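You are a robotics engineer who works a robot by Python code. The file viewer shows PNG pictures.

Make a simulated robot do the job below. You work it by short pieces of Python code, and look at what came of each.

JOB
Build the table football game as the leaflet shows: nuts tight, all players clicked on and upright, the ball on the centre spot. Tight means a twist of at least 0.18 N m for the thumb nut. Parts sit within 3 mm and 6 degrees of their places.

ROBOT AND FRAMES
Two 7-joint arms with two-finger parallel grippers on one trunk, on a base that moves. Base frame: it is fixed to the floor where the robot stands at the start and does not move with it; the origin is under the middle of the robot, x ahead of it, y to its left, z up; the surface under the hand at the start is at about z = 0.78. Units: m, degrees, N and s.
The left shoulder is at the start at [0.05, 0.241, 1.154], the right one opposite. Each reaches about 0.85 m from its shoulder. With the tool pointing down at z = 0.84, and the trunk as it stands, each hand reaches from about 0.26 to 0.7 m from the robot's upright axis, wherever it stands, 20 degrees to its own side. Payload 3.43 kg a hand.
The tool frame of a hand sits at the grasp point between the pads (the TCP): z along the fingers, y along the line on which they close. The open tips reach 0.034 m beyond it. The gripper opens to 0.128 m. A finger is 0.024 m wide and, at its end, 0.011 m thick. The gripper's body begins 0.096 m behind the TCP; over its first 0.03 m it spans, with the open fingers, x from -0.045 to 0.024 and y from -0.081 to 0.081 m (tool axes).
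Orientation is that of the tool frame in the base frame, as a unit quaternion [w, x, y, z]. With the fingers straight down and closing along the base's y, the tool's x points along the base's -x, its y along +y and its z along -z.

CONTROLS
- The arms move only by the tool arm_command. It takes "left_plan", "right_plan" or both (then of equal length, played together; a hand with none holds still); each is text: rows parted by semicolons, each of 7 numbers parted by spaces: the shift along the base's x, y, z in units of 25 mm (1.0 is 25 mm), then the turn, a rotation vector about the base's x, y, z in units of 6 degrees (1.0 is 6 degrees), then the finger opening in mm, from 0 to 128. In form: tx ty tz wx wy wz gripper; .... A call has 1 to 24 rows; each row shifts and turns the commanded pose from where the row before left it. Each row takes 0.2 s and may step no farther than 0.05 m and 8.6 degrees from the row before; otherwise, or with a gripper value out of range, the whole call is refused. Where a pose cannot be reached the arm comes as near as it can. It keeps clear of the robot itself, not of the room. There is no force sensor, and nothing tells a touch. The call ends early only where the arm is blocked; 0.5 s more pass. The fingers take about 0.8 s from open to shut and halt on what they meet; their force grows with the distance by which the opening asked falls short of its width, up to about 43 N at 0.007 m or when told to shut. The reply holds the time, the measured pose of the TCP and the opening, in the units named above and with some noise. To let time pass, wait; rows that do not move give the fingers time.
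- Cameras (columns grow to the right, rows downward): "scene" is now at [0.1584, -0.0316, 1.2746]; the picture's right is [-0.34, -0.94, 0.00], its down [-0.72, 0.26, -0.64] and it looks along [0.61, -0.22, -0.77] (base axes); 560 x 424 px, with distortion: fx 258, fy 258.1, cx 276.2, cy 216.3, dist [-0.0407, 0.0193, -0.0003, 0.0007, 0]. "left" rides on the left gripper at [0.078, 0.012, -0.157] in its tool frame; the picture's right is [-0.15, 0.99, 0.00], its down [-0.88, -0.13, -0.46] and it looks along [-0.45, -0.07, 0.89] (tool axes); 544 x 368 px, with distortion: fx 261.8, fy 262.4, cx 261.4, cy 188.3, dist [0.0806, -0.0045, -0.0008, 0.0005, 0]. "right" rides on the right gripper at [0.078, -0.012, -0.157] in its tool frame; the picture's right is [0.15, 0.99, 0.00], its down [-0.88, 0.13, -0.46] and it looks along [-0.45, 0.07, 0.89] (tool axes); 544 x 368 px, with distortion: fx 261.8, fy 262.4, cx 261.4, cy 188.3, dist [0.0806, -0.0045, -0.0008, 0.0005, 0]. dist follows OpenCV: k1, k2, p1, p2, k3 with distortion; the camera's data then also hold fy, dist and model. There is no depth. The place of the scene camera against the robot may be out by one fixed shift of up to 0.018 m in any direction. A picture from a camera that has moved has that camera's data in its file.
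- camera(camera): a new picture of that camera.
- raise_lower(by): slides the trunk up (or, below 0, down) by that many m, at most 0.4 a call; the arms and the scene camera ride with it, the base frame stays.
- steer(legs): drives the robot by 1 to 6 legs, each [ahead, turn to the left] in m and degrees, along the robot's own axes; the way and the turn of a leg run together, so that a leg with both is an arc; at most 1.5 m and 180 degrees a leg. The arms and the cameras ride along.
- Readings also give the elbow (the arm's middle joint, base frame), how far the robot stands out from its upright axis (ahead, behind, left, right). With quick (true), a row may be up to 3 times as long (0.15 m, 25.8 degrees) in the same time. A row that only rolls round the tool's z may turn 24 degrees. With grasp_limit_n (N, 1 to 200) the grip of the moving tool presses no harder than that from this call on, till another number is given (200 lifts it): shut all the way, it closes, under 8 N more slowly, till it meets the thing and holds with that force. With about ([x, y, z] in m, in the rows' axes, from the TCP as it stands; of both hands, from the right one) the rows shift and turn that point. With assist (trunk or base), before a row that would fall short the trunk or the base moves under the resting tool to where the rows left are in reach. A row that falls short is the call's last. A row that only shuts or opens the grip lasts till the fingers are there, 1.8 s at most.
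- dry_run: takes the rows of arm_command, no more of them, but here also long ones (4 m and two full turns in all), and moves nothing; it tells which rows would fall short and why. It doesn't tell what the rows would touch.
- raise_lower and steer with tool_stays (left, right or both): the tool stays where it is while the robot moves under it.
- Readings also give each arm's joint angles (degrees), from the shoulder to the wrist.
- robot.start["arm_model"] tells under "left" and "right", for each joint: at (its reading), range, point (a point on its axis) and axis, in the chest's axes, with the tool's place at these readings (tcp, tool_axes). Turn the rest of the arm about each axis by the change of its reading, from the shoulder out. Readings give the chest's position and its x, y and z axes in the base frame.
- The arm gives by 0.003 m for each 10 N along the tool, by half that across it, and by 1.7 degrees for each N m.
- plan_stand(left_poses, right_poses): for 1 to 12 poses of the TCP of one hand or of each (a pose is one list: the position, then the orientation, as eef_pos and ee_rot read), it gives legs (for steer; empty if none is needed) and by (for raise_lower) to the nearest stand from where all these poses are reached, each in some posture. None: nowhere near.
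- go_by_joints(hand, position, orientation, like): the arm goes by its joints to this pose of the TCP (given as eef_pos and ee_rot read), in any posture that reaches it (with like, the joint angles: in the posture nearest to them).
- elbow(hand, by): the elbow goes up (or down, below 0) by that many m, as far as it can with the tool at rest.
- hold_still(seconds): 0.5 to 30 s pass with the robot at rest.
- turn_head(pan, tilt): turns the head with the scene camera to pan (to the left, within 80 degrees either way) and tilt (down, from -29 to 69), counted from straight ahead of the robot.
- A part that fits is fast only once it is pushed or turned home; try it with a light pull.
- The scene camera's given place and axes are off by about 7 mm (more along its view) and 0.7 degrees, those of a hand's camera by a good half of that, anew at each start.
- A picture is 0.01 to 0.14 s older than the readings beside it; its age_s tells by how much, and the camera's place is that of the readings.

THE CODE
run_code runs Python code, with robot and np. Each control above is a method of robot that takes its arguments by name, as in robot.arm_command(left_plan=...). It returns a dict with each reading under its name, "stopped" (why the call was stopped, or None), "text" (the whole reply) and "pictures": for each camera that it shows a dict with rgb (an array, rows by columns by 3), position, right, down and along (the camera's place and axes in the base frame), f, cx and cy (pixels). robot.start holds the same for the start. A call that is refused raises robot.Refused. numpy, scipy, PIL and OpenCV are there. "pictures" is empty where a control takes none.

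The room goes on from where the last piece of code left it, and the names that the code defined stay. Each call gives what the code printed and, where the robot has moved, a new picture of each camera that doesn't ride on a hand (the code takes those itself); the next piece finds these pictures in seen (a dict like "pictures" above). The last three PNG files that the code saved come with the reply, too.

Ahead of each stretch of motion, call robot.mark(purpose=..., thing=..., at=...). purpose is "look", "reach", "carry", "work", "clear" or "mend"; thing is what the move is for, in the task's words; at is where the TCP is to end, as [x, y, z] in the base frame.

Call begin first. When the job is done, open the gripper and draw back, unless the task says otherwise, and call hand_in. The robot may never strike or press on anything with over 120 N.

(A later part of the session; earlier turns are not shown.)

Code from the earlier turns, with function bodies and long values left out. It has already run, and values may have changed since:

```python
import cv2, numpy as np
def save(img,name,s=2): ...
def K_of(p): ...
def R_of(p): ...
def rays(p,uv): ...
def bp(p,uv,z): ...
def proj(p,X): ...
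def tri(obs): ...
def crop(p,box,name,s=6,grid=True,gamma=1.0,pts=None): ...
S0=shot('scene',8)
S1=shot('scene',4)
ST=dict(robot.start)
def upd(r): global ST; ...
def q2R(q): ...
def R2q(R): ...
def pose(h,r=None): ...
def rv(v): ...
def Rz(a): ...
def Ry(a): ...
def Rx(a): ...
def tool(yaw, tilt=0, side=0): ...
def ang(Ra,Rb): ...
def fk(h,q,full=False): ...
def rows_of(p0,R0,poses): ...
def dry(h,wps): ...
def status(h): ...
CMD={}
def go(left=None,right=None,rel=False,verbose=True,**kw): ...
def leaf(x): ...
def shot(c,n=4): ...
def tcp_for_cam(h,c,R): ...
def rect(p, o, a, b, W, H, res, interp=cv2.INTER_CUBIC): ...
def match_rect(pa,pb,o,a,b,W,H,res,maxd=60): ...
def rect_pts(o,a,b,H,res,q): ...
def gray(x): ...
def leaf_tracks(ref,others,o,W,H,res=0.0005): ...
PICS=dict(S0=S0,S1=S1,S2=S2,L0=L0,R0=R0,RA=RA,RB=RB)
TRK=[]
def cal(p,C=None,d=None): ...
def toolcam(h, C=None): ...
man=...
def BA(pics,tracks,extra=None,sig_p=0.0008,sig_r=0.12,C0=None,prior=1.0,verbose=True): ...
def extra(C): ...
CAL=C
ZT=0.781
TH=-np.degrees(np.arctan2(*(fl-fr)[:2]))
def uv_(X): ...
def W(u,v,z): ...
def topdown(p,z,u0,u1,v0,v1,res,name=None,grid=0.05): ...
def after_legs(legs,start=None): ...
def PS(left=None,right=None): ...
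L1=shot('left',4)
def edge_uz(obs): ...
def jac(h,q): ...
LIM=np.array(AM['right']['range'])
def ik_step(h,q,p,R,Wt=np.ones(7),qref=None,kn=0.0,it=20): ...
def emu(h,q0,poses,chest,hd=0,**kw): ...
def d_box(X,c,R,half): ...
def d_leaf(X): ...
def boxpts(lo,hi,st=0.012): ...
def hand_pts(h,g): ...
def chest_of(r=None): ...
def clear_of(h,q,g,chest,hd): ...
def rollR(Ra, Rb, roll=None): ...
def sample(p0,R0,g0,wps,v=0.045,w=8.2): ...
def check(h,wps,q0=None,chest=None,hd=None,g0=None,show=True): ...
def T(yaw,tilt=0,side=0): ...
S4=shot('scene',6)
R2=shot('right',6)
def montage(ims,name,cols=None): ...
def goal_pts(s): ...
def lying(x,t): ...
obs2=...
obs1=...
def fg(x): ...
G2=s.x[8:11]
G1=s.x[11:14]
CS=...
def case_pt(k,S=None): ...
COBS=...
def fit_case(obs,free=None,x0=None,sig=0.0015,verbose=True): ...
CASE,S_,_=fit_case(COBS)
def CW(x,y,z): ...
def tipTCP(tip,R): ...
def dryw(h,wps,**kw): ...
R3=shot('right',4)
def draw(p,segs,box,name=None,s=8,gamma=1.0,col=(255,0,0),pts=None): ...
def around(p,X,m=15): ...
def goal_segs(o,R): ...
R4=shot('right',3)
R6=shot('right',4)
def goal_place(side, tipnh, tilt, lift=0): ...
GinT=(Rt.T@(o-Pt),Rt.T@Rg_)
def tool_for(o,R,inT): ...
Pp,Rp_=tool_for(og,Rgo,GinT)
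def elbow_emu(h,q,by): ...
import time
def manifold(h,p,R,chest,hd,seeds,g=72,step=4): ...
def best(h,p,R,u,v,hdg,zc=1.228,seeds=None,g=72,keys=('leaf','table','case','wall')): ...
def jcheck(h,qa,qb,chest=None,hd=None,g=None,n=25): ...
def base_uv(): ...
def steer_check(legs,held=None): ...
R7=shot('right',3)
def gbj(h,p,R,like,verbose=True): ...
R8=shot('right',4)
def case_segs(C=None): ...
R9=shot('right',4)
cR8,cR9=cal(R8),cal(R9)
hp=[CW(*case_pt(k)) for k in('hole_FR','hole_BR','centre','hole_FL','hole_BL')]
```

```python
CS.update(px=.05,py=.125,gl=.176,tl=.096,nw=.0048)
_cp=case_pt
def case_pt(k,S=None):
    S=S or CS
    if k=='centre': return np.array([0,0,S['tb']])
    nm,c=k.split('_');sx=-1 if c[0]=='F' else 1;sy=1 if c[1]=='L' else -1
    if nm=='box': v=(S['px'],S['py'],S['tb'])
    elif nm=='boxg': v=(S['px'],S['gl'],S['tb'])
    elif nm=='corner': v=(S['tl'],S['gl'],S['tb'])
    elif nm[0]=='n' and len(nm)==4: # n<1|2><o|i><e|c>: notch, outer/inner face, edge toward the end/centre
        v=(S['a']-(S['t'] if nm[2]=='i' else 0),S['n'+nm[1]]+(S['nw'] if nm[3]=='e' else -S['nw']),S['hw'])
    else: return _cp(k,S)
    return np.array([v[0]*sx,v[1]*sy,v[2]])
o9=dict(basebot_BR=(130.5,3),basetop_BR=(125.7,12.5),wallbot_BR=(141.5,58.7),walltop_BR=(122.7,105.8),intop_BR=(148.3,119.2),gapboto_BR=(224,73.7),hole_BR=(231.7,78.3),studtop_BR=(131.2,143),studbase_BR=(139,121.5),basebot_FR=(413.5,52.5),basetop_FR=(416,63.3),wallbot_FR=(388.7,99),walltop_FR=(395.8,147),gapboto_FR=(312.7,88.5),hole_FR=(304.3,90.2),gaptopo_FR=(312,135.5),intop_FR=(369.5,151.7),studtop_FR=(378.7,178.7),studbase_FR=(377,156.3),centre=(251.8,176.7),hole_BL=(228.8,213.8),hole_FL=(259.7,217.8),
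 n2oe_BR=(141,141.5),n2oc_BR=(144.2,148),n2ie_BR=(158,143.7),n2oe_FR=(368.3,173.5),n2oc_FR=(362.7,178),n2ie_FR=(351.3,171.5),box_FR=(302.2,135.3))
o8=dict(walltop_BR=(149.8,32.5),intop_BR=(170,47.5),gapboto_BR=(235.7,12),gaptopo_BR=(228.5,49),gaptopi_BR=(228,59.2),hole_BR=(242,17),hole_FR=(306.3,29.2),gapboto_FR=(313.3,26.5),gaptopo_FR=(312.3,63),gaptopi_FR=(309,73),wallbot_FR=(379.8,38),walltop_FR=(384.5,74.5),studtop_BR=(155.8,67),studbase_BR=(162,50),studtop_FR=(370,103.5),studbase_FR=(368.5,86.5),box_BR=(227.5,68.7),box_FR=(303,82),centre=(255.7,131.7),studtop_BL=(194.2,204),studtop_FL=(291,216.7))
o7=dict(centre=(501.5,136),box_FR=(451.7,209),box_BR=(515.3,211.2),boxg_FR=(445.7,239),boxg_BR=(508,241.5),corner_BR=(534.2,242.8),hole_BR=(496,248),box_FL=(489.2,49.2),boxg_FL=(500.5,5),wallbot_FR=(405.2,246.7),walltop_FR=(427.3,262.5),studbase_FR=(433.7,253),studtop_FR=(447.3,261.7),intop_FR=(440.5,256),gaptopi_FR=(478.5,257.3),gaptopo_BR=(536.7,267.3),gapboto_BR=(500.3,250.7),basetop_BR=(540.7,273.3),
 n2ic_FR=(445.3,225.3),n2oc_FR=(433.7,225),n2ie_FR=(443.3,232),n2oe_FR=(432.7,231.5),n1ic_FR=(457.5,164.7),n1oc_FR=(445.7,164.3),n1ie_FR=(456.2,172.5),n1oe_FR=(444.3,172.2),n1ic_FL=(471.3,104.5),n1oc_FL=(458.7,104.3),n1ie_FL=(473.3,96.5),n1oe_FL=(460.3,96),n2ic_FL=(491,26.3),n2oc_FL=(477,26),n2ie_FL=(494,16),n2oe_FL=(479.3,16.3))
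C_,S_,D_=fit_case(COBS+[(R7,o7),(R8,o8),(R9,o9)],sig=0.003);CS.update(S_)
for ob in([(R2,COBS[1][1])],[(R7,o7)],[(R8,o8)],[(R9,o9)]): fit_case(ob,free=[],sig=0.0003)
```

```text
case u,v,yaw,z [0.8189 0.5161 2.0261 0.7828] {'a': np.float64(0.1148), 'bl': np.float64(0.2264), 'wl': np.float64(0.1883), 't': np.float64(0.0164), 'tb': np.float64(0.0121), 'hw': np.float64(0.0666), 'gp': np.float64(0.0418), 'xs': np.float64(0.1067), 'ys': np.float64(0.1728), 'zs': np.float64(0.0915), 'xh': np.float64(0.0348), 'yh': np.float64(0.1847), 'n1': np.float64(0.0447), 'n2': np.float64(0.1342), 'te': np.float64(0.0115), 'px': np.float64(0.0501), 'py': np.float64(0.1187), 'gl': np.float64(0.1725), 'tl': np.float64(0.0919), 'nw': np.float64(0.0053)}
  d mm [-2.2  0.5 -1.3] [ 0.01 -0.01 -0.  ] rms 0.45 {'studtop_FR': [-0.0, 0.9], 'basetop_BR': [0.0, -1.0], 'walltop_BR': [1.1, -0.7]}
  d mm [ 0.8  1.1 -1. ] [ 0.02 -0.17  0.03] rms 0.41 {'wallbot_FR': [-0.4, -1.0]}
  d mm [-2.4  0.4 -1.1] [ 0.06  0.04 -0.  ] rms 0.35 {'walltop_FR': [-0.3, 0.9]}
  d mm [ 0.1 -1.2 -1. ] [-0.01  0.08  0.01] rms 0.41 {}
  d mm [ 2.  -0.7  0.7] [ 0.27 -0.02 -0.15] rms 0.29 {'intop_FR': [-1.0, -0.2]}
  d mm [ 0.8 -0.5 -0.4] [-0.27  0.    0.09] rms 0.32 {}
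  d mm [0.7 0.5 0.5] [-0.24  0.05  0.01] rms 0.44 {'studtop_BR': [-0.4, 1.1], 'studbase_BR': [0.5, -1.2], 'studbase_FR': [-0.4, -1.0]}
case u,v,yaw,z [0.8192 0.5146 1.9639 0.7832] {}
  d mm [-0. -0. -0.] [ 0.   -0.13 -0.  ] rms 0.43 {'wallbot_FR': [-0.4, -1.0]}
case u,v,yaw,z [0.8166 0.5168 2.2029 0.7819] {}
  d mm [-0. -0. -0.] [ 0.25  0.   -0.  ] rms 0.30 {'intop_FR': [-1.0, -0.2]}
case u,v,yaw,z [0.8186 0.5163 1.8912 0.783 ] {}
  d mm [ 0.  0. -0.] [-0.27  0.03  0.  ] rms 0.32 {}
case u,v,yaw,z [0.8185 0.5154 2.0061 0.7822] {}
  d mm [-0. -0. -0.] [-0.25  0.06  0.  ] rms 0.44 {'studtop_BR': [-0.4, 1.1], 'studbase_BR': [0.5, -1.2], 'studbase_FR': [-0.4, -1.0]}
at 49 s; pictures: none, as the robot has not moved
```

```python
from scipy.optimize._numdiff import approx_derivative
GD=dict(wn=.0352,d1=.0373,d2=.0247,H2=.047,wo=.0386,H=.0521,L=.0091,t=.007,h0=.001)
def gpt(k,G=None,S=None):
    G=G or GD;S=S or CS;s=1 if k[-1]=='N' else -1
    return np.array(dict(bb=[G['d1'],G['wn'],G['h0']],bt=[G['d2'],G['wn'],G['H2']],pt=[-G['t']/2,G['wo'],G['H']],pin=[0,S['xh'],-G['L']],seam=[-G['t']/2,G['wo']-G['t'],G['H']])[k[:-1]])*[1,s,1]
def inhand(x,flip=1):
    # goal frame in the tool frame: symmetric about y=0; x=(tool x, tool z, pitch)
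    a=np.radians(x[2]);n=np.array([np.sin(a)*flip,0,-np.cos(a)]);h=np.array([-np.cos(a)*flip,0,-np.sin(a)])
    return np.array([x[0],0,x[1]]),np.array([n,np.cross(h,n),h]).T
print(GinT,inhand([GinT[0][0],GinT[0][2],53]))
gR9=dict(bbN=(212.8,113.3),bbF=(310.7,127.8),btN=(203.3,182.3),btF=(304.5,194),pinN=(217.7,132),pinF=(297.5,144),ptN=(200.5,200),ptF=(299.7,212.3),seamN=(210,201.2),seamF=(291,211.3))
gR6=dict(bbN=(212.5,116.5),bbF=(311,131),btN=(202.5,185),btF=(305,196.7),pinN=(217,137),pinF=(297.3,149.5),ptN=(199.3,204.7),ptF=(301.5,217),seamN=(209,206),seamF=(291.5,216.3))
gR4=dict(bbN=(207.5,117.5),bbF=(318,133.5),btN=(204.5,185.5),btF=(302,197.7),pinN=(216.8,103.8),pinF=(308.2,118.2))
gR3=dict(bbN=(217.8,101.3),bbF=(302.7,114.7),btN=(214.3,156.8),btF=(290,167.3),pinN=(224.7,92.7),pinF=(296.8,104.5))
COBS2=COBS+[(R7,o7),(R8,o8),(R9,o9)]
def BA2(cobs,tracks,pics,ghand,glie,verbose=True):
    allp=list(pics.values())
    for p,_ in cobs+[x for g in glie for x in g[1]]:
        if not any(p is q for q in allp): allp.append(p)
    ix=lambda p:[i for i,q in enumerate(allp) if q is p][0]
    ck=list(CS);gk=list(GD);c0=uv_(CASE['c'])
    blocks=dict(cal=np.r_[CAL['left'],CAL['right'],CAL['scene'],CAL['shift']],d=np.zeros(6*len(allp)),case=np.r_[c0[:2],np.degrees(np.arctan2(CASE['R'][1,0],CASE['R'][0,0]))-TH,c0[2]],cs=[CS[k] for k in ck],gd=[GD[k] for k in gk],gh=np.ravel([g[0] for g in ghand]),gl=np.ravel([g[0] for g in glie]))
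    off=np.cumsum([0]+[len(v) for v in blocks.values()]);x0=np.concatenate(list(blocks.values()));sl={k:slice(off[i],off[i+1]) for i,k in enumerate(blocks)}
    sg=np.r_[[.004,.004,.008],[np.radians(.5)]*3,[.004,.004,.008],[np.radians(.5)]*3,[.006,.006,.012],[np.radians(.8)]*3,[.01]*3]
    names=list(pics);ob={k:([i for i,t in enumerate(tracks) if k in t],np.array([t[k] for t in tracks if k in t],float).reshape(-1,2),np.array([t.get('w',1.) for t in tracks if k in t])) for k in names}
    def f(x,parts=False):
        c=x[sl['cal']];C=dict(left=c[:6],right=c[6:12],scene=c[12:18],shift=c[18:]);D=x[sl['d']].reshape(-1,6);cp=[cal(p,C,d) for p,d in zip(allp,D)]
        S=dict(zip(ck,x[sl['cs']]));G=dict(zip(gk,x[sl['gd']]));k4=x[sl['case']];R=Rz(TH+k4[2]);cc=W(k4[0],k4[1],k4[3]);res={}
        A=np.zeros((len(tracks),3,3));b=np.zeros((len(tracks),3))
        for k in names:
            idx,uv,w=ob[k]
            if idx:
                p=cp[ix(pics[k])];d=rays(p,uv);M=np.eye(3)-d[:,:,None]*d[:,None,:];A[idx]+=M;b[idx]+=M@p['position']
        X=np.linalg.solve(A,b[...,None])[...,0]
        res['trk']=np.concatenate([((proj(cp[ix(pics[k])],X[ob[k][0]])-ob[k][1])*ob[k][2][:,None]).ravel() for k in names if ob[k][0]])/0.3
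        res['case']=np.concatenate([(proj(cp[ix(p)],np.array([cc+R@case_pt(k,S) for k in d]))-np.array(list(d.values()))).ravel() for p,d in cobs])/0.45
        r_=[]
        for g,xx in zip(ghand,x[sl['gh']].reshape(-1,3)):
            o,Rg=inhand(xx);r_.append((proj(toolcam('right',C),np.array([o+Rg@gpt(k,G,S) for k in g[1]]))-np.array(list(g[1].values()))).ravel())
        res['hand']=np.concatenate(r_)/0.5;r_=[]
        for g,xx in zip(glie,x[sl['gl']].reshape(-1,3)):
            o,Rg=lying(xx,G['t']);o[2]+=k4[3]-ZT
            for p,d in g[1]: r_.append((proj(cp[ix(p)],np.array([o+Rg@gpt(k,G,S) for k in d]))-np.array(list(d.values()))).ravel())
        res['lie']=np.concatenate(r_)/0.7
        res['fing']=extra(C)/1.2
        res['pri']=np.r_[c/sg,(D/np.r_[[.0008]*3,[np.radians(.1)]*3]).ravel(),(x[sl['cs']]-x0[sl['cs']])/.01,(x[sl['gd']]-x0[sl['gd']])/.003]
        return (res,C,D,S,G,cc,R) if parts else np.concatenate(list(res.values()))
    x=x0.copy()
    for it in range(6):
        r_=f(x);J=approx_derivative(f,x,method='2-point',abs_step=1e-6);w=1/np.sqrt(np.maximum(1,np.abs(r_)/2));A=J*w[:,None];Hs=A.T@A
        dx=-np.linalg.solve(Hs+1e-6*np.eye(len(x)),A.T@(r_*w));x=x+dx
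    res,C,D,S,G,cc,R=f(x,True);sd=np.sqrt(np.diag(np.linalg.inv(Hs+1e-6*np.eye(len(x)))))
    print({k:round(float(np.sqrt((v**2).mean())),2) for k,v in res.items()})
    for i,k in enumerate(['left','right','scene']): print(k,'mm',C[k][:3]*1e3,'deg',np.degrees(C[k][3:]),'sd',sd[6*i:6*i+3]*1e3,np.degrees(sd[6*i+3:6*i+6]))
    print('case',x[sl['case']],{k:round(float(v)*1e3,1) for k,v in S.items()});print({k:round(float(v)*1e3,1) for k,v in G.items()},x[sl['gh']].reshape(-1,3),x[sl['gl']])
    print(np.c_[D[:,:3]*1e3,np.degrees(D[:,3:])].round(2));print('hand res',(res['hand']*.5).round(1),'fing',res['fing']*1.2)
    return C,S,G,dict(c=cc,R=R),x[sl['gh']].reshape(-1,3),x[sl['gl']].reshape(-1,3),[(p,d) for p,d in zip(allp,D)]
gl=[(G2,[(R2,obs2[0][1]),(S4,obs2[1][1]),(S0,obs2[2][1]),(S1,obs2[3][1]),(R3,gR3)]),(G1,[(L1,obs1[0][1]),(R2,obs1[1][1])])]
t0=time.time()
out=BA2(COBS2,TRK+man,PICS,[([GinT[0][0],GinT[0][2],53],gR9),([GinT[0][0],GinT[0][2],53],gR6),([0.025,0.05,12],gR4)],gl);print(time.time()-t0)
```

```text
(array([-0.0043, -0.    ,  0.0598]), array([[ 0.7986,  0.    , -0.6018],
       [ 0.    , -1.    , -0.    ],
       [-0.6018,  0.    , -0.7986]])) (array([-0.0043,  0.    ,  0.0598]), array([[ 0.7986,  0.    , -0.6018],
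       [ 0.    , -1.    ,  0.    ],
       [-0.6018, -0.    , -0.7986]]))
{'trk': 0.24, 'case': 0.87, 'hand': 0.83, 'lie': 0.84, 'fing': 0.79, 'pri': 0.5}
left mm [-3.601   1.5986 -1.4866] deg [-0.1526 -0.3839 -0.0637] sd [0.9129 0.9996 1.1679] [0.2116 0.1776 0.1445]
right mm [ 2.7099  5.1522 11.5097] deg [0.0157 0.157  0.0528] sd [0.2483 0.4411 0.7034] [0.067  0.0655 0.0556]
scene mm [-4.2332  2.9413  0.1053] deg [-0.0112 -0.1105 -0.2097] sd [0.8805 3.5863 3.6348] [0.078  0.0851 0.0803]
case [0.8186 0.5151 1.9248 0.7836] {'a': 115.0, 'bl': 226.2, 'wl': 188.1, 't': 16.5, 'tb': 12.4, 'hw': 67.0, 'gp': 41.8, 'xs': 106.8, 'ys': 172.6, 'zs': 91.8, 'xh': 34.6, 'yh': 184.5, 'n1': 44.7, 'n2': 134.1, 'te': 11.5, 'px': 50.0, 'py': 118.7, 'gl': 172.5, 'tl': 92.1, 'nw': 5.3}
{'wn': 35.0, 'd1': 36.3, 'd2': 23.3, 'H2': 47.4, 'wo': 38.7, 'H': 51.5, 'L': 8.8, 't': 7.0, 'h0': 1.0} [[-0.0005  0.0629 50.137 ]
 [-0.0037  0.0594 53.6616]
 [ 0.0221  0.0507 12.9603]] [  0.4769   0.3296 -63.1795   0.4751   0.5521 -89.0197]
[[ 0.12 -0.37  0.77  0.01  0.05  0.06]
 [ 0.19  0.3  -0.64  0.03 -0.   -0.1 ]
 [ 0.19  0.1   0.05 -0.02  0.02  0.04]
 [-0.06  0.23  0.17 -0.    0.01  0.04]
 [ 0.23 -0.57 -0.07  0.06 -0.08  0.06]
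 [-0.86 -0.65 -1.18 -0.05  0.08 -0.04]
 [-0.39  1.2   0.61  0.   -0.   -0.  ]
 [-0.54 -0.02 -0.21  0.02 -0.01  0.01]
 [-0.45  0.88 -0.23  0.07 -0.03  0.09]
 [ 0.97 -0.52  0.06 -0.01  0.02 -0.06]
 [ 0.34 -0.37 -0.04 -0.07 -0.11  0.08]
 [ 0.06  0.3   0.58 -0.   -0.1   0.02]
 [ 0.12 -0.06 -0.12  0.   -0.01  0.01]
 [ 0.1  -0.46  0.23 -0.04 -0.02 -0.04]]
hand res [ 0.5  0.1  0.3  0.3  0.  -0.9 -0.3  0.6  0.3  0.2  1.  -0.1  0.  -0.  -0.   0.1 -0.2 -0.1 -0.2  0.   0.3 -0.  -0.2  0.2 -0.4 -0.9  0.1  0.8  0.2  0.4  0.8
 -0.4 -0.4 -0.1 -1.1  0.3 -0.6 -0.2 -0.1 -0.2 -0.1 -0.3  0.4  0.2  0.  -0.3 -0.8  0.1  0.3  0.3  0.5  0. ] fing [ 0.0305 -0.7771  0.4595  0.7317 -0.4522 -0.8165 -0.7664  0.1484  0.7761 -0.8586  1.0925  2.2534 -0.6698 -0.5196 -1.7646 -0.0361]
12.540971517562866
at 49 s; pictures: none, as the robot has not moved
```

```python
CAL,S_,GD,CASE,gh,glx,DD=out;CS.update(S_);G1=glx[1];ZT=0.783
def tool_from(p,d=None):
    c=cal(p,None,d);t=toolcam(p['cam']);R=R_of(c)@R_of(t).T;return c['position']-R@t['position'],R
def corrected(h,want,have):
    # commanded pose that takes the tool from 'have' (measured) to 'want'
    pc,Rc=CMD[h];return pc+want[0]-have[0],want[1]@have[1].T@Rc
GinT=inhand(gh[0]);d9=[d for p,d in DD if p is R9][0];have=tool_from(R9,d9)
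print('have-cmd',(have[0]-CMD['right'][0])*1e3,ang(have[1],CMD['right'][1]))
og,Rgo=goal_place(-1,None,None);want=tool_for(og,Rgo,GinT);Pp,Rp_=corrected('right',want,have)
f,b=hand_pts('right',72);fc=(f@want[1].T+want[0]-CASE['c'])@CASE['R'];m=fc[:,2]<CS['hw'];print('finger to wall',-fc[m,1].max()-CS['wl'],'lowest',fc[:,2].min())
w=[dict(p=Pp+[0,0,0.07],R=Rp_,n=1),dict(p=Pp+[0,0,0.0145],v=0.018)];check('right',w,g0=72)
r=go(right=w,rel=True)
R10=shot('right',5)
def goal_segs(o,R):
    G=lambda k:o+R@gpt(k);S=[(G(a),G(b)) for a,b in[('bbN','bbF'),('btN','btF'),('bbN','btN'),('bbF','btF'),('ptN','ptF')]]
    return S+[(G('pin'+k),G('pin'+k)+R[:,2]*0.06) for k in'NF']
c=cal(R10);t=tool_from(R10);hp=[CW(*case_pt(k)) for k in('hole_FR','hole_BR')]
draw(c,case_segs()+goal_segs(t[0]+t[1]@GinT[0],t[1]@GinT[1]),(190,95,330,225),'a.png',10,gamma=1.6,pts=hp)
crop(R10,(190,95,330,225),'b.png',10,gamma=1.6);save(R10['rgb'],'c.png',2.5)
```

```text
have-cmd [-0.8956  0.671   0.9082] 0.19549754371925096
finger to wall 0.006082638567815074 lowest 0.026562321196407897
right rows 6 max err 0.0000 q end [  79.  123. -128.   82.   -9.   35.   77.] elbow [0.657 0.016 1.249] limit margin [ 91.  21.  19.  56. 152.  79.  87.]
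   min clearance {'leaf': '0.070@5', 'table': '0.121@5', 'case': '0.103@5', 'wall': '0.236@0', 'fleaf': '0.130@5', 'ftable': '0.041@5'}
right p [ 0.8755 -0.0564  0.8566] grip 72.2 q [77.6, 122.4, -128.0, 82.5, -8.3, 34.0, 76.4] elbow [0.6131, -0.2424, 1.2506] chest 1.231 | err mm [ 0.8169  0.6198 -0.9241] deg 0.31 rows 6 t 50.3
at 50 s; pictures: scene, a.png, b.png, c.png
```

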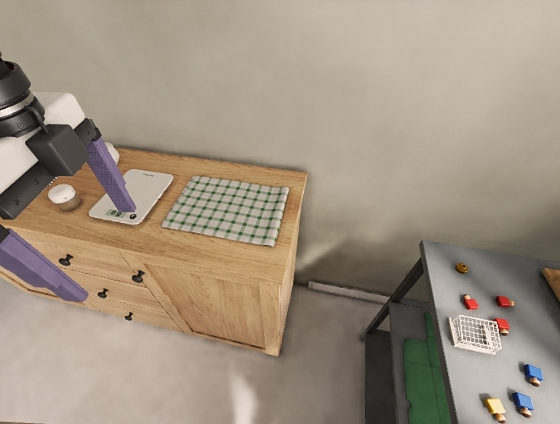

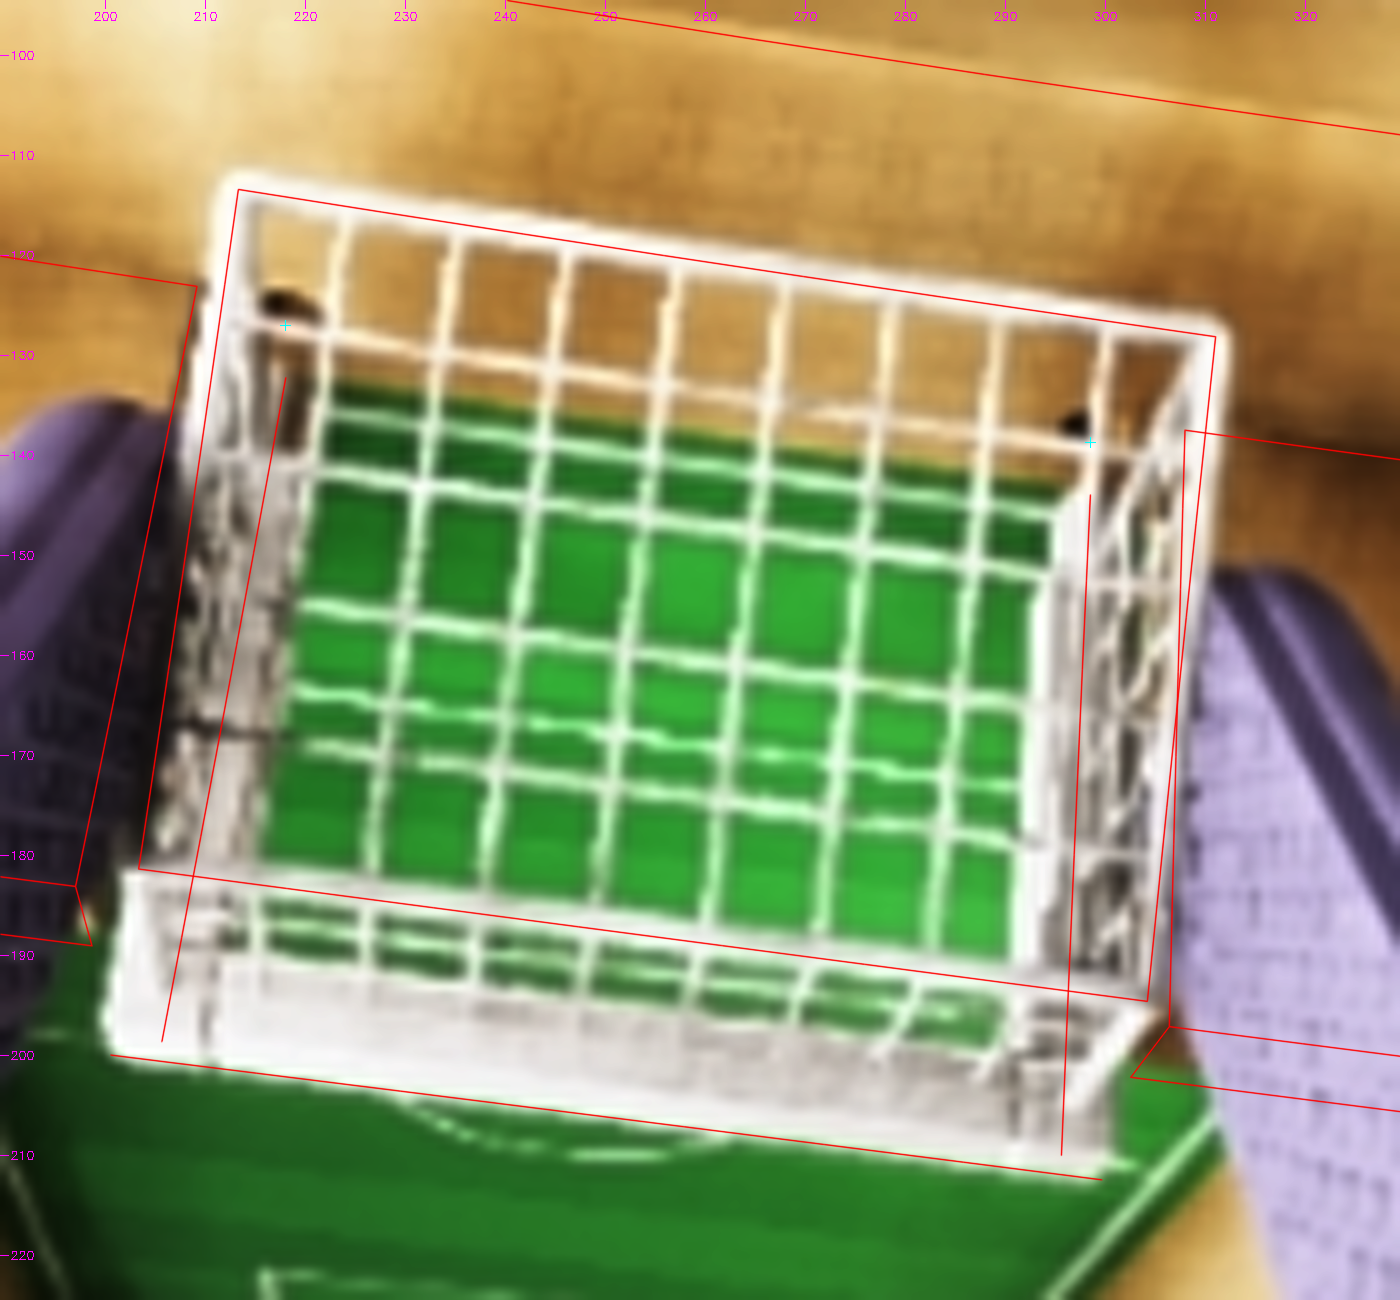

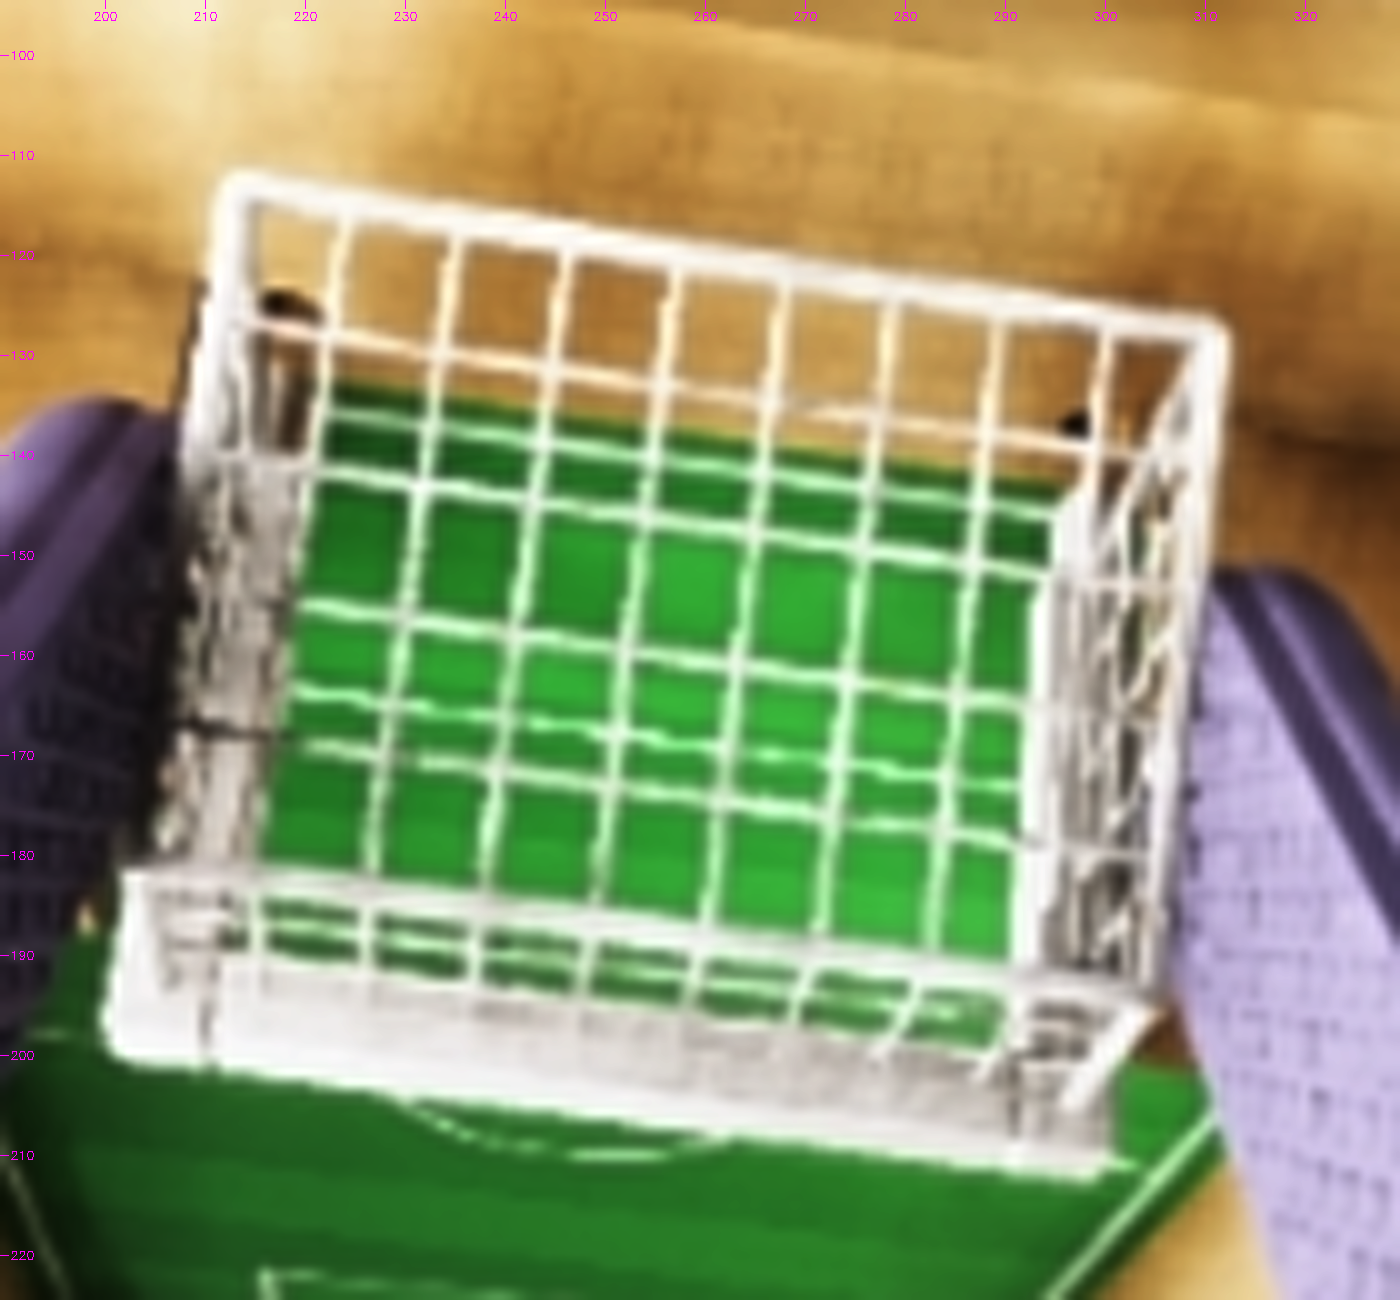

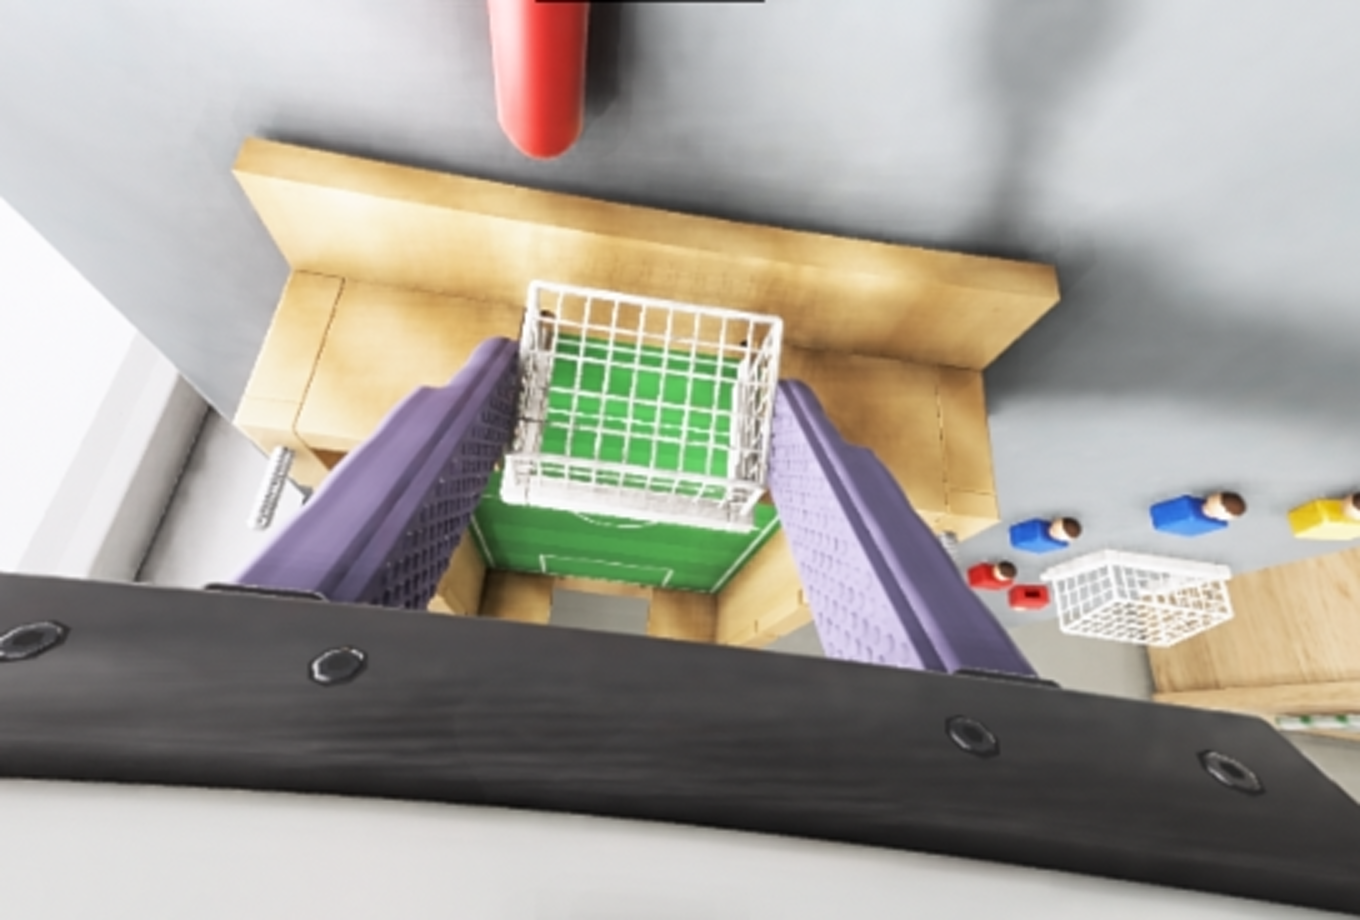

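```python
have=tool_from(R10);dl=(want[0]-have[0]);print(CASE['R'].T@dl*1e3,ang(want[1],have[1]))
pc,Rc=CMD['right'];pe=pc+dl*[0.6,0.6,1]
robot.mark(purpose='work',thing='goal',at=list(map(float,pe)))
r=go(right=[dict(p=pe+[0,0,0.009],n=1,blend=0),dict(p=pe+[0,0,-0.001],n=3)],rel=True)
R11=shot('right',4);c=cal(R11);t=tool_from(R11);print(CASE['R'].T@(t[0]-want[0])*1e3)
draw(c,case_segs()+goal_segs(og,Rgo),(110,90,420,235),'a.png',5,gamma=1.6,pts=hp)
```

```text
[  0.4746  -1.6746 -12.9774] 0.18043579431902287
right p [ 0.8742 -0.0586  0.8447] grip 72.2 q [80.9, 121.5, -131.7, 80.7, -7.5, 34.0, 74.6] elbow [0.6163, -0.241, 1.2412] chest 1.231 | err mm [-0.3869 -0.5403  1.1533] deg 0.31 rows 4 t 51.4
[ 0.4254  0.6709 -0.592 ]
at 51 s; pictures: scene, a.png
```

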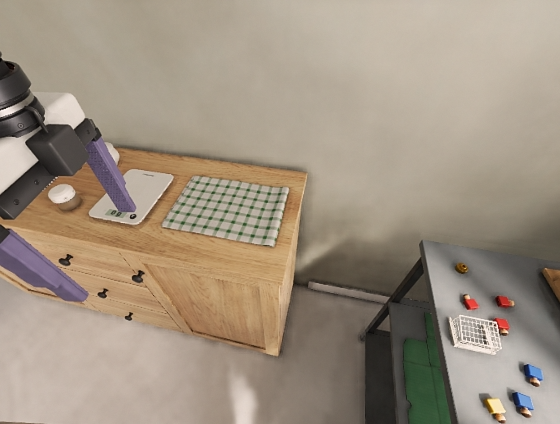

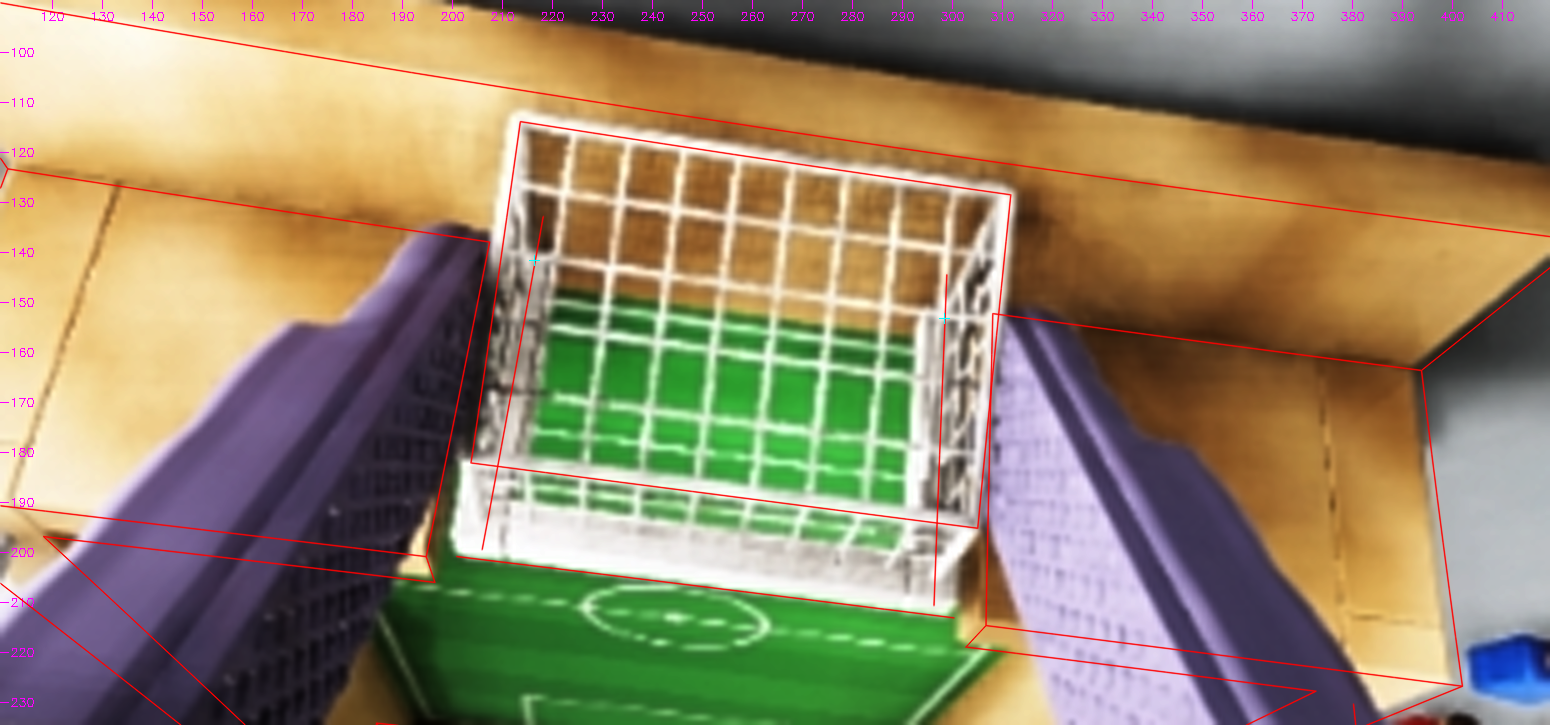

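```python
pc,Rc=CMD['right']
r=go(right=[dict(p=pc+[0,0,-0.002],n=2)],rel=True)
R12=shot('right',4);t=tool_from(R12);print(CASE['R'].T@(t[0]-want[0])*1e3)
def shift_between(a,b,box):
    x0,y0,x1,y1=box;A=gray(a['rgb'])[y0:y1,x0:x1].astype(np.float32);B=gray(b['rgb'])[y0:y1,x0:x1].astype(np.float32)
    M=np.eye(2,3,dtype=np.float32);cc,M=cv2.findTransformECC(A,B,M,cv2.MOTION_TRANSLATION,(3,100,1e-5),None,3);return M[:,2].round(2),round(cc,3)
print('goal in hand',shift_between(R11,R12,(225,160,290,205)),'case',shift_between(R11,R12,(330,110,440,160)),shift_between(R11,R12,(95,70,190,130)))
robot.mark(purpose='clear',thing='goal',at=list(map(float,pc+[0,0,0.15])))
r=go(right=[dict(g=90,n=1,gnow=True)],rel=True)
R13=shot('right',4);c=cal(R13);draw(c,case_segs()+goal_segs(og,Rgo),(110,90,420,235),'a.png',5,gamma=1.6,pts=hp)
print('goal',shift_between(R12,R13,(225,160,290,205)),'case',shift_between(R12,R13,(350,110,440,160)))
```

```text
right p [ 0.8745 -0.0591  0.8442] grip 72.2 q [81.8, 121.7, -132.3, 80.2, -7.3, 34.3, 74.0] elbow [0.6146, -0.2394, 1.2372] chest 1.232 | err mm [-0.0869 -1.0403  2.6533] deg 0.32 rows 4 t 52.3
[-0.3068 -0.3023 -1.1182]
goal in hand (array([ 0.01, -0.02], dtype=float32), 0.994) case (array([0.7 , 0.71], dtype=float32), 0.996) (array([0.75, 0.32], dtype=float32), 0.975)
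right p [ 0.8749 -0.0576  0.8414] grip 90.3 q [82.2, 121.7, -132.8, 80.1, -7.3, 34.2, 73.7] elbow [0.6145, -0.2425, 1.236] chest 1.232 | err mm [ 0.3131  0.4597 -0.1467] deg 0.32 rows 1 t 53.1
goal (array([-0.36,  2.4 ], dtype=float32), 0.809) case (array([0.27, 2.43], dtype=float32), 0.975)
at 53 s; pictures: scene, a.png
```

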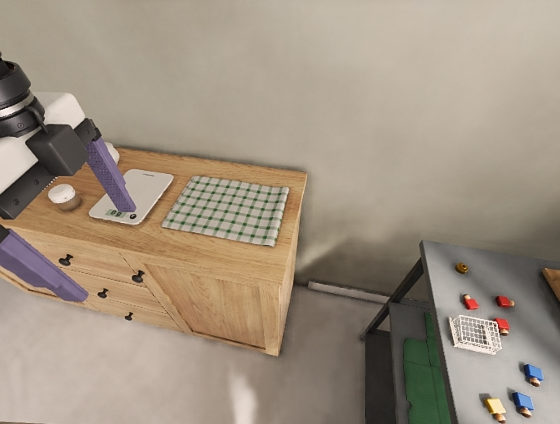

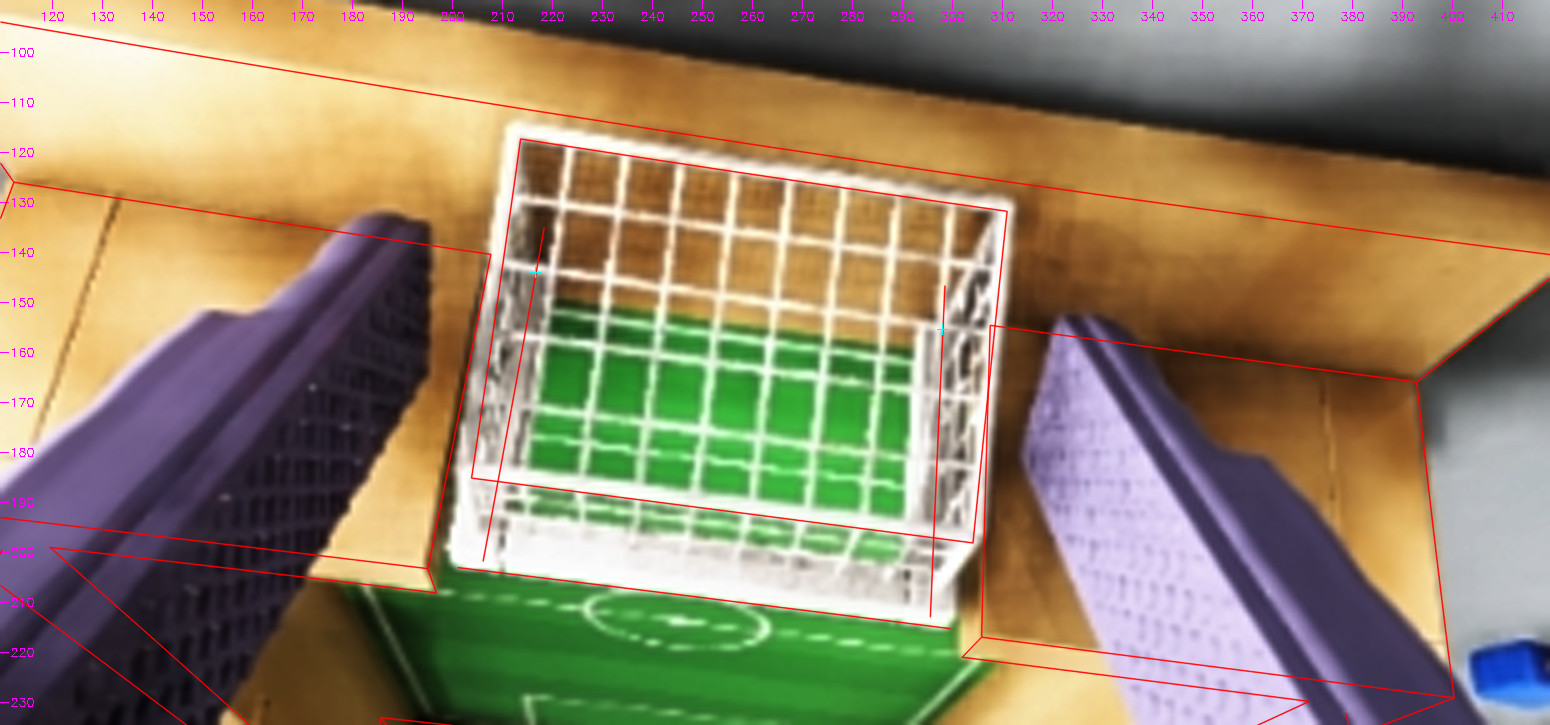

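```python
pc,Rc=CMD['right']
o1,Rg1=lying(G1,0.007)
Ra=T(G1[2]+180,50);pa=tipTCP(o1+Rg1@[0.016,0,0.02],Ra)
w1=[dict(p=pc+[0,0,0.15]),dict(p=W(0.66,0.52,1.02),R=T(91,35)),dict(p=pa-Ra[:,2]*0.075,R=Ra,g=88)]
q=check('right',w1);q=check('right',[dict(p=pa)],q0=q,g0=88)
GinT1=(Ra.T@(o1-pa),Ra.T@Rg1)
lean=np.degrees(np.arctan2(GD['L'],GD['d1']))
def standing(u,v,yaw,ln_):
    n=Rz(TH+yaw)[:,0];h=np.array([0,0,1.]);w_=np.cross(h,n);R=rv(w_*np.radians(ln_))@np.array([n,w_,h]).T
    return W(u,v,ZT)+R[:,2]*GD['L']+[0,0,0.0006],R
os_,Rs=standing(0.50,0.30,91,lean);ps_,Rts=tool_for(os_,Rs,GinT1);print(uv_(ps_),Rts[:,2])
w3=[dict(p=pa+[0,0,0.06]),dict(p=ps_+[0,0,0.05],R=Rts),dict(p=ps_,v=0.02)]
q=check('right',w3,q0=q,g0=72)
Rv=T(91,-lean-2);pv=tipTCP(os_+Rs@[0.021,0,0.016],Rv)
q=check('right',[dict(p=pv,R=Rv)],q0=q,g0=90)
dryw('right',w1+[dict(p=pa)]+w3)
```

```text
right rows 17 max err 0.0000 q end [-10.  89. -55. 140. -31. -53. 108.] elbow [0.697 0.177 1.211] limit margin [ 56.  13.  20.   4. 133.  62.  46.]
   min clearance {'leaf': '0.036@16', 'table': '0.106@16', 'case': '0.108@0', 'wall': '0.238@0', 'fleaf': '0.114@5', 'ftable': '0.047@0'}
right rows 3 max err 0.0000 q end [ -3.  75. -52. 126. -22. -46.  95.] elbow [0.684 0.176 1.138] limit margin [ 58.  62.  94.   8. 136.  64.  67.]
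   min clearance {'leaf': '-0.006@2', 'table': '0.058@2', 'case': '0.145@2', 'wall': '0.392@0', 'fleaf': '0.192@0', 'ftable': '0.010@2'}
[0.4991 0.3498 0.828 ] [-0.3023 -0.7468 -0.5924]
right rows 18 max err 0.0000 q end [  46.   56.  -77.   87.   94. -111.   32.] elbow [0.633 0.309 1.102] limit margin [64. 59. 70.  6. 66.  1. 77.]
   min clearance {'leaf': '0.008@0', 'table': '0.066@17', 'case': '0.123@17', 'wall': '0.380@17', 'fleaf': '0.122@17', 'ftable': '0.015@17'}
right rows 6 max err 0.0000 q end [ 39.  83. -74. 127.  74. -77.  45.] elbow [0.693 0.209 1.191] limit margin [105.  64.  70.  17.  71.   7. 127.]
   min clearance {'leaf': '0.046@1', 'table': '0.074@0', 'case': '0.123@0', 'wall': '0.392@0', 'fleaf': '0.119@2', 'ftable': '0.014@2'}
dry: every row is in reach
at 53 s; pictures: scene
```

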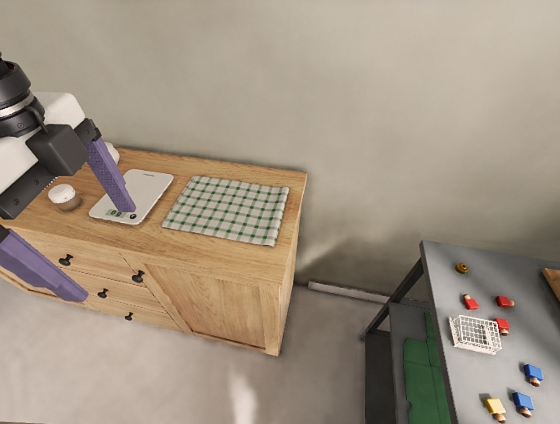

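```python
def seq_score(h,q0,seqs,chest=None,hd=None,keys=('leaf','table','case','wall')):
    c0,h0=chest_of();chest=c0 if chest is None else chest;hd=h0 if hd is None else hd
    q=np.array(q0,float);mc=9;ml=999;me=0;ends=[]
    for wps,g in seqs:
        p0,R0_=fk(h,q);ps=sample(Rz(hd)@p0+chest,Rz(hd)@R0_,g,wps);o=emu(h,q,ps,chest,hd,it=5)
        for i,((qq,e),x) in enumerate(zip(o,ps)):
            ml=min(ml,np.minimum(qq-LIM[:,0],LIM[:,1]-qq).min());me=max(me,e)
            if i%2==len(ps)%2: continue
            c,_=clear_of(h,qq,x[2],chest,hd);mc=min(mc,min(c[k] for k in keys))
        q=o[-1][0];ends.append(q)
    return mc,ml,me,ends
SEEDS=[[100,60,-100,90,-70,70,90],[100,60,-100,90,-70,70,-90],[30,110,-100,90,30,50,0],[60,70,-90,100,60,-60,60],[60,70,-90,100,60,-60,-90],[-30,110,-60,100,-30,-50,90]]
def search(h,p,R,seqs,chest=None,hd=None,every=3,top=8,qfrom=None,seeds=None):
    c0,h0=chest_of();chest=c0 if chest is None else chest;hd=h0 if hd is None else hd
    M=manifold(h,p,R,chest,hd,seeds or SEEDS)[::every];res=[]
    for q in M:
        c,_=clear_of(h,q,60,chest,hd)
        if min(c[k] for k in('leaf','table','case','wall'))<0.02: continue
        mc,ml,me,ends=seq_score(h,q,seqs,chest,hd)
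        if me<2e-3: res.append((min(mc,0.06)+min(ml,15)/500-(0 if qfrom is None else np.abs(q-qfrom).max()/8000),mc,ml,q,ends))
    res.sort(key=lambda x:-x[0])
    for s,mc,ml,q,ends in res[:top]: print('clear %.3f lim %.0f'%(mc,ml),q.round(0),'->',ends[-1].round(0))
    return res
pre=pa-Ra[:,2]*0.06
t0=time.time()
res=search('right',pre,Ra,[([dict(p=pa)],88),(w3,72),([dict(p=pv,R=Rv)],90)],qfrom=np.array(ST['right_joint angles']));print(time.time()-t0)
```

```text
clear 0.042 lim 6 [  67.   86. -131.  137.  -30.  -54.  111.] -> [  87.   82. -126.  127.   77.  -71.   46.]
clear 0.029 lim 6 [  50.   87. -114.  137.  -30.  -54.  109.] -> [  68.   83. -105.  127.   76.  -74.   46.]
clear 0.018 lim 5 [ 33.  87. -96. 137. -29. -53. 108.] -> [ 50.  83. -86. 127.  75. -76.  45.]
clear 0.009 lim 2 [ 17.  87. -79. 137. -29. -53. 107.] -> [ 41.  83. -76. 127.  74. -77.  45.]
clear -0.001 lim 1 [ -0.  87. -62. 137. -29. -52. 106.] -> [ 38.  83. -74. 127.  74. -77.  45.]
clear -0.012 lim 1 [-17.  86. -45. 137. -28. -52. 105.] -> [ 39.  83. -75. 127.  74. -77.  45.]
clear -0.019 lim 1 [-33.  84. -28. 137. -28. -50. 102.] -> [ 40.  83. -75. 127.  74. -77.  45.]
clear -0.045 lim 1 [-36.  -5.  25. 137.  31. -56. -26.] -> [ 40.  83. -76. 127.  74. -77.  45.]
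4.575223445892334
at 53 s; pictures: none, as the robot has not moved
```

```python
def jcheck(h,qa,qb,chest=None,hd=None,g=None,n=25,held=None):
    c0,h0=chest_of();chest=c0 if chest is None else chest;hd=h0 if hd is None else hd;g=ST[h+'_grip_width']*1e3 if g is None else g
    cl=[];Ps=[]
    for s in np.linspace(0,1,n):
        q=np.array(qa)+(np.array(qb)-np.array(qa))*s;c=clear_of(h,q,g,chest,hd)[0];P,R=fk(h,q);P=Rz(hd)@P+chest;R=Rz(hd)@R;Ps.append(uv_(P))
        X=hand_pts(h,g)[0]
        if held is not None: X=np.r_[X,held]
        X=X@R.T+P;c['tipcase']=d_box(X,CASE['c']+[0,0,.046],CASE['R'],np.array([.116,.19,.046])).min();c['tiplow']=X[:,2].min()-ZT;c['tipleaf']=d_leaf(X).min();c.pop('fleaf');c.pop('ftable');cl.append(c)
    print('   joint path',{k:'%.3f@%d'%(min(c[k] for c in cl),np.argmin([c[k] for c in cl])) for k in cl[0]},'tcp',np.array(Ps)[::6].round(2).tolist())
def ik(h,p,R,q0,chest=None,hd=None):
    c0,h0=chest_of();chest=c0 if chest is None else chest;hd=h0 if hd is None else hd
    q,e=ik_step(h,q0,Rz(hd).T@(p-chest),Rz(hd).T@R,it=60)
    if e>1e-3: print('IK fails',e)
    return q
pre=pa-Ra[:,2]*0.05+[0,0,0.02]
ql=ik('right',pre,Ra,[74,86,-138,137,-30,-54,111]);print(ql.round(0),seq_score('right',ql,[([dict(p=pa)],88),(w3,72),([dict(p=pv,R=Rv)],90)])[:3])
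w0=[dict(p=pc+[0,0.0,0.06],n=2),dict(p=pc+W(-0.05,0.08,0.17),g=88)]
q=check('right',w0);jcheck('right',q,ql)
```

```text
[  76.   88. -137.  139.  -26.  -53.  107.] (np.float64(0.049365673673042273), np.float64(5.858274542847681), np.float64(6.412843512274417e-06))
right rows 7 max err 0.0000 q end [ 45. 133. -89. 106. -12.  29. 100.] elbow [0.629 0.031 1.372] limit margin [ 91.  14.  18.  38. 152.  81.  72.]
   min clearance {'leaf': '0.069@0', 'table': '0.119@0', 'case': '0.102@0', 'wall': '0.238@0', 'fleaf': '0.115@4', 'ftable': '0.038@0'}
   joint path {'leaf': '-0.000@13', 'table': '0.103@19', 'case': '0.046@13', 'wall': '0.288@0', 'tipcase': '-0.020@9', 'tiplow': '0.041@17', 'tipleaf': '0.117@3'} tcp [[0.78, 0.37, 1.01], [0.71, 0.41, 0.92], [0.63, 0.44, 0.87], [0.55, 0.46, 0.86], [0.48, 0.47, 0.88]]
at 53 s; pictures: none, as the robot has not moved
```

```python
best_=[]
for lift in(0.10,0.14):
  for um in(0.58,0.68,0.76):
    for vm in(0.5,0.6):
      for zm in(0.96,1.0):
        for tl in(25,45):
          w=[dict(p=pc+[0,0,lift]),dict(p=W(um,vm,zm),R=T(91,tl)),dict(p=pre,R=Ra,g=88)]
          mc,ml,me,ends=seq_score('right',ST['right_joint angles'],[(w,90),([dict(p=pa)],88)])
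          best_.append((mc,ml,me,lift,um,vm,zm,tl,ends[0].round(0)))
best_.sort(key=lambda x:-x[0])
for b in best_[:8]: print(b)
```

```text
(np.float64(0.06003750610075183), np.float64(0.1407843411650873), np.float64(0.05719317277523604), 0.1, 0.68, 0.6, 1.0, 25, array([-66., 103.,   0., 139., -31., -58., 120.]))
(np.float64(0.0582691491981604), np.float64(0.04985754217902638), np.float64(0.05678977337698272), 0.14, 0.58, 0.6, 0.96, 25, array([-66., 104.,   0., 139., -31., -59., 121.]))
(np.float64(0.0577732804768335), np.float64(0.1876100538283083), np.float64(0.057025167789819746), 0.1, 0.58, 0.6, 0.96, 25, array([-66., 103.,   0., 139., -31., -58., 121.]))
(np.float64(0.042676424035723595), np.float64(0.5425976556684446), np.float64(0.05554360745999655), 0.14, 0.68, 0.6, 0.96, 25, array([-65., 103.,   0., 139., -31., -58., 121.]))
(np.float64(0.027537973014659836), np.float64(0.05797147512097922), np.float64(0.054921751954026064), 0.1, 0.68, 0.6, 0.96, 25, array([-66., 109.,  -2., 139., -31., -61., 126.]))
(np.float64(0.02343269663387175), np.float64(5.398835689973367), np.float64(6.538733355399542e-06), 0.14, 0.76, 0.5, 0.96, 45, array([  44.,   88., -104.,  139.,  -26.,  -52.,  106.]))
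(np.float64(0.022725816004434726), np.float64(5.398701476787835), np.float64(3.3273717865587343e-06), 0.1, 0.76, 0.5, 0.96, 45, array([  43.,   89., -103.,  139.,  -26.,  -52.,  106.]))
(np.float64(0.018068943668842277), np.float64(5.397794689415548), np.float64(8.67418862641331e-06), 0.14, 0.76, 0.5, 1.0, 45, array([ 35.,  89., -95., 139., -26., -52., 106.]))
at 53 s; pictures: none, as the robot has not moved
```

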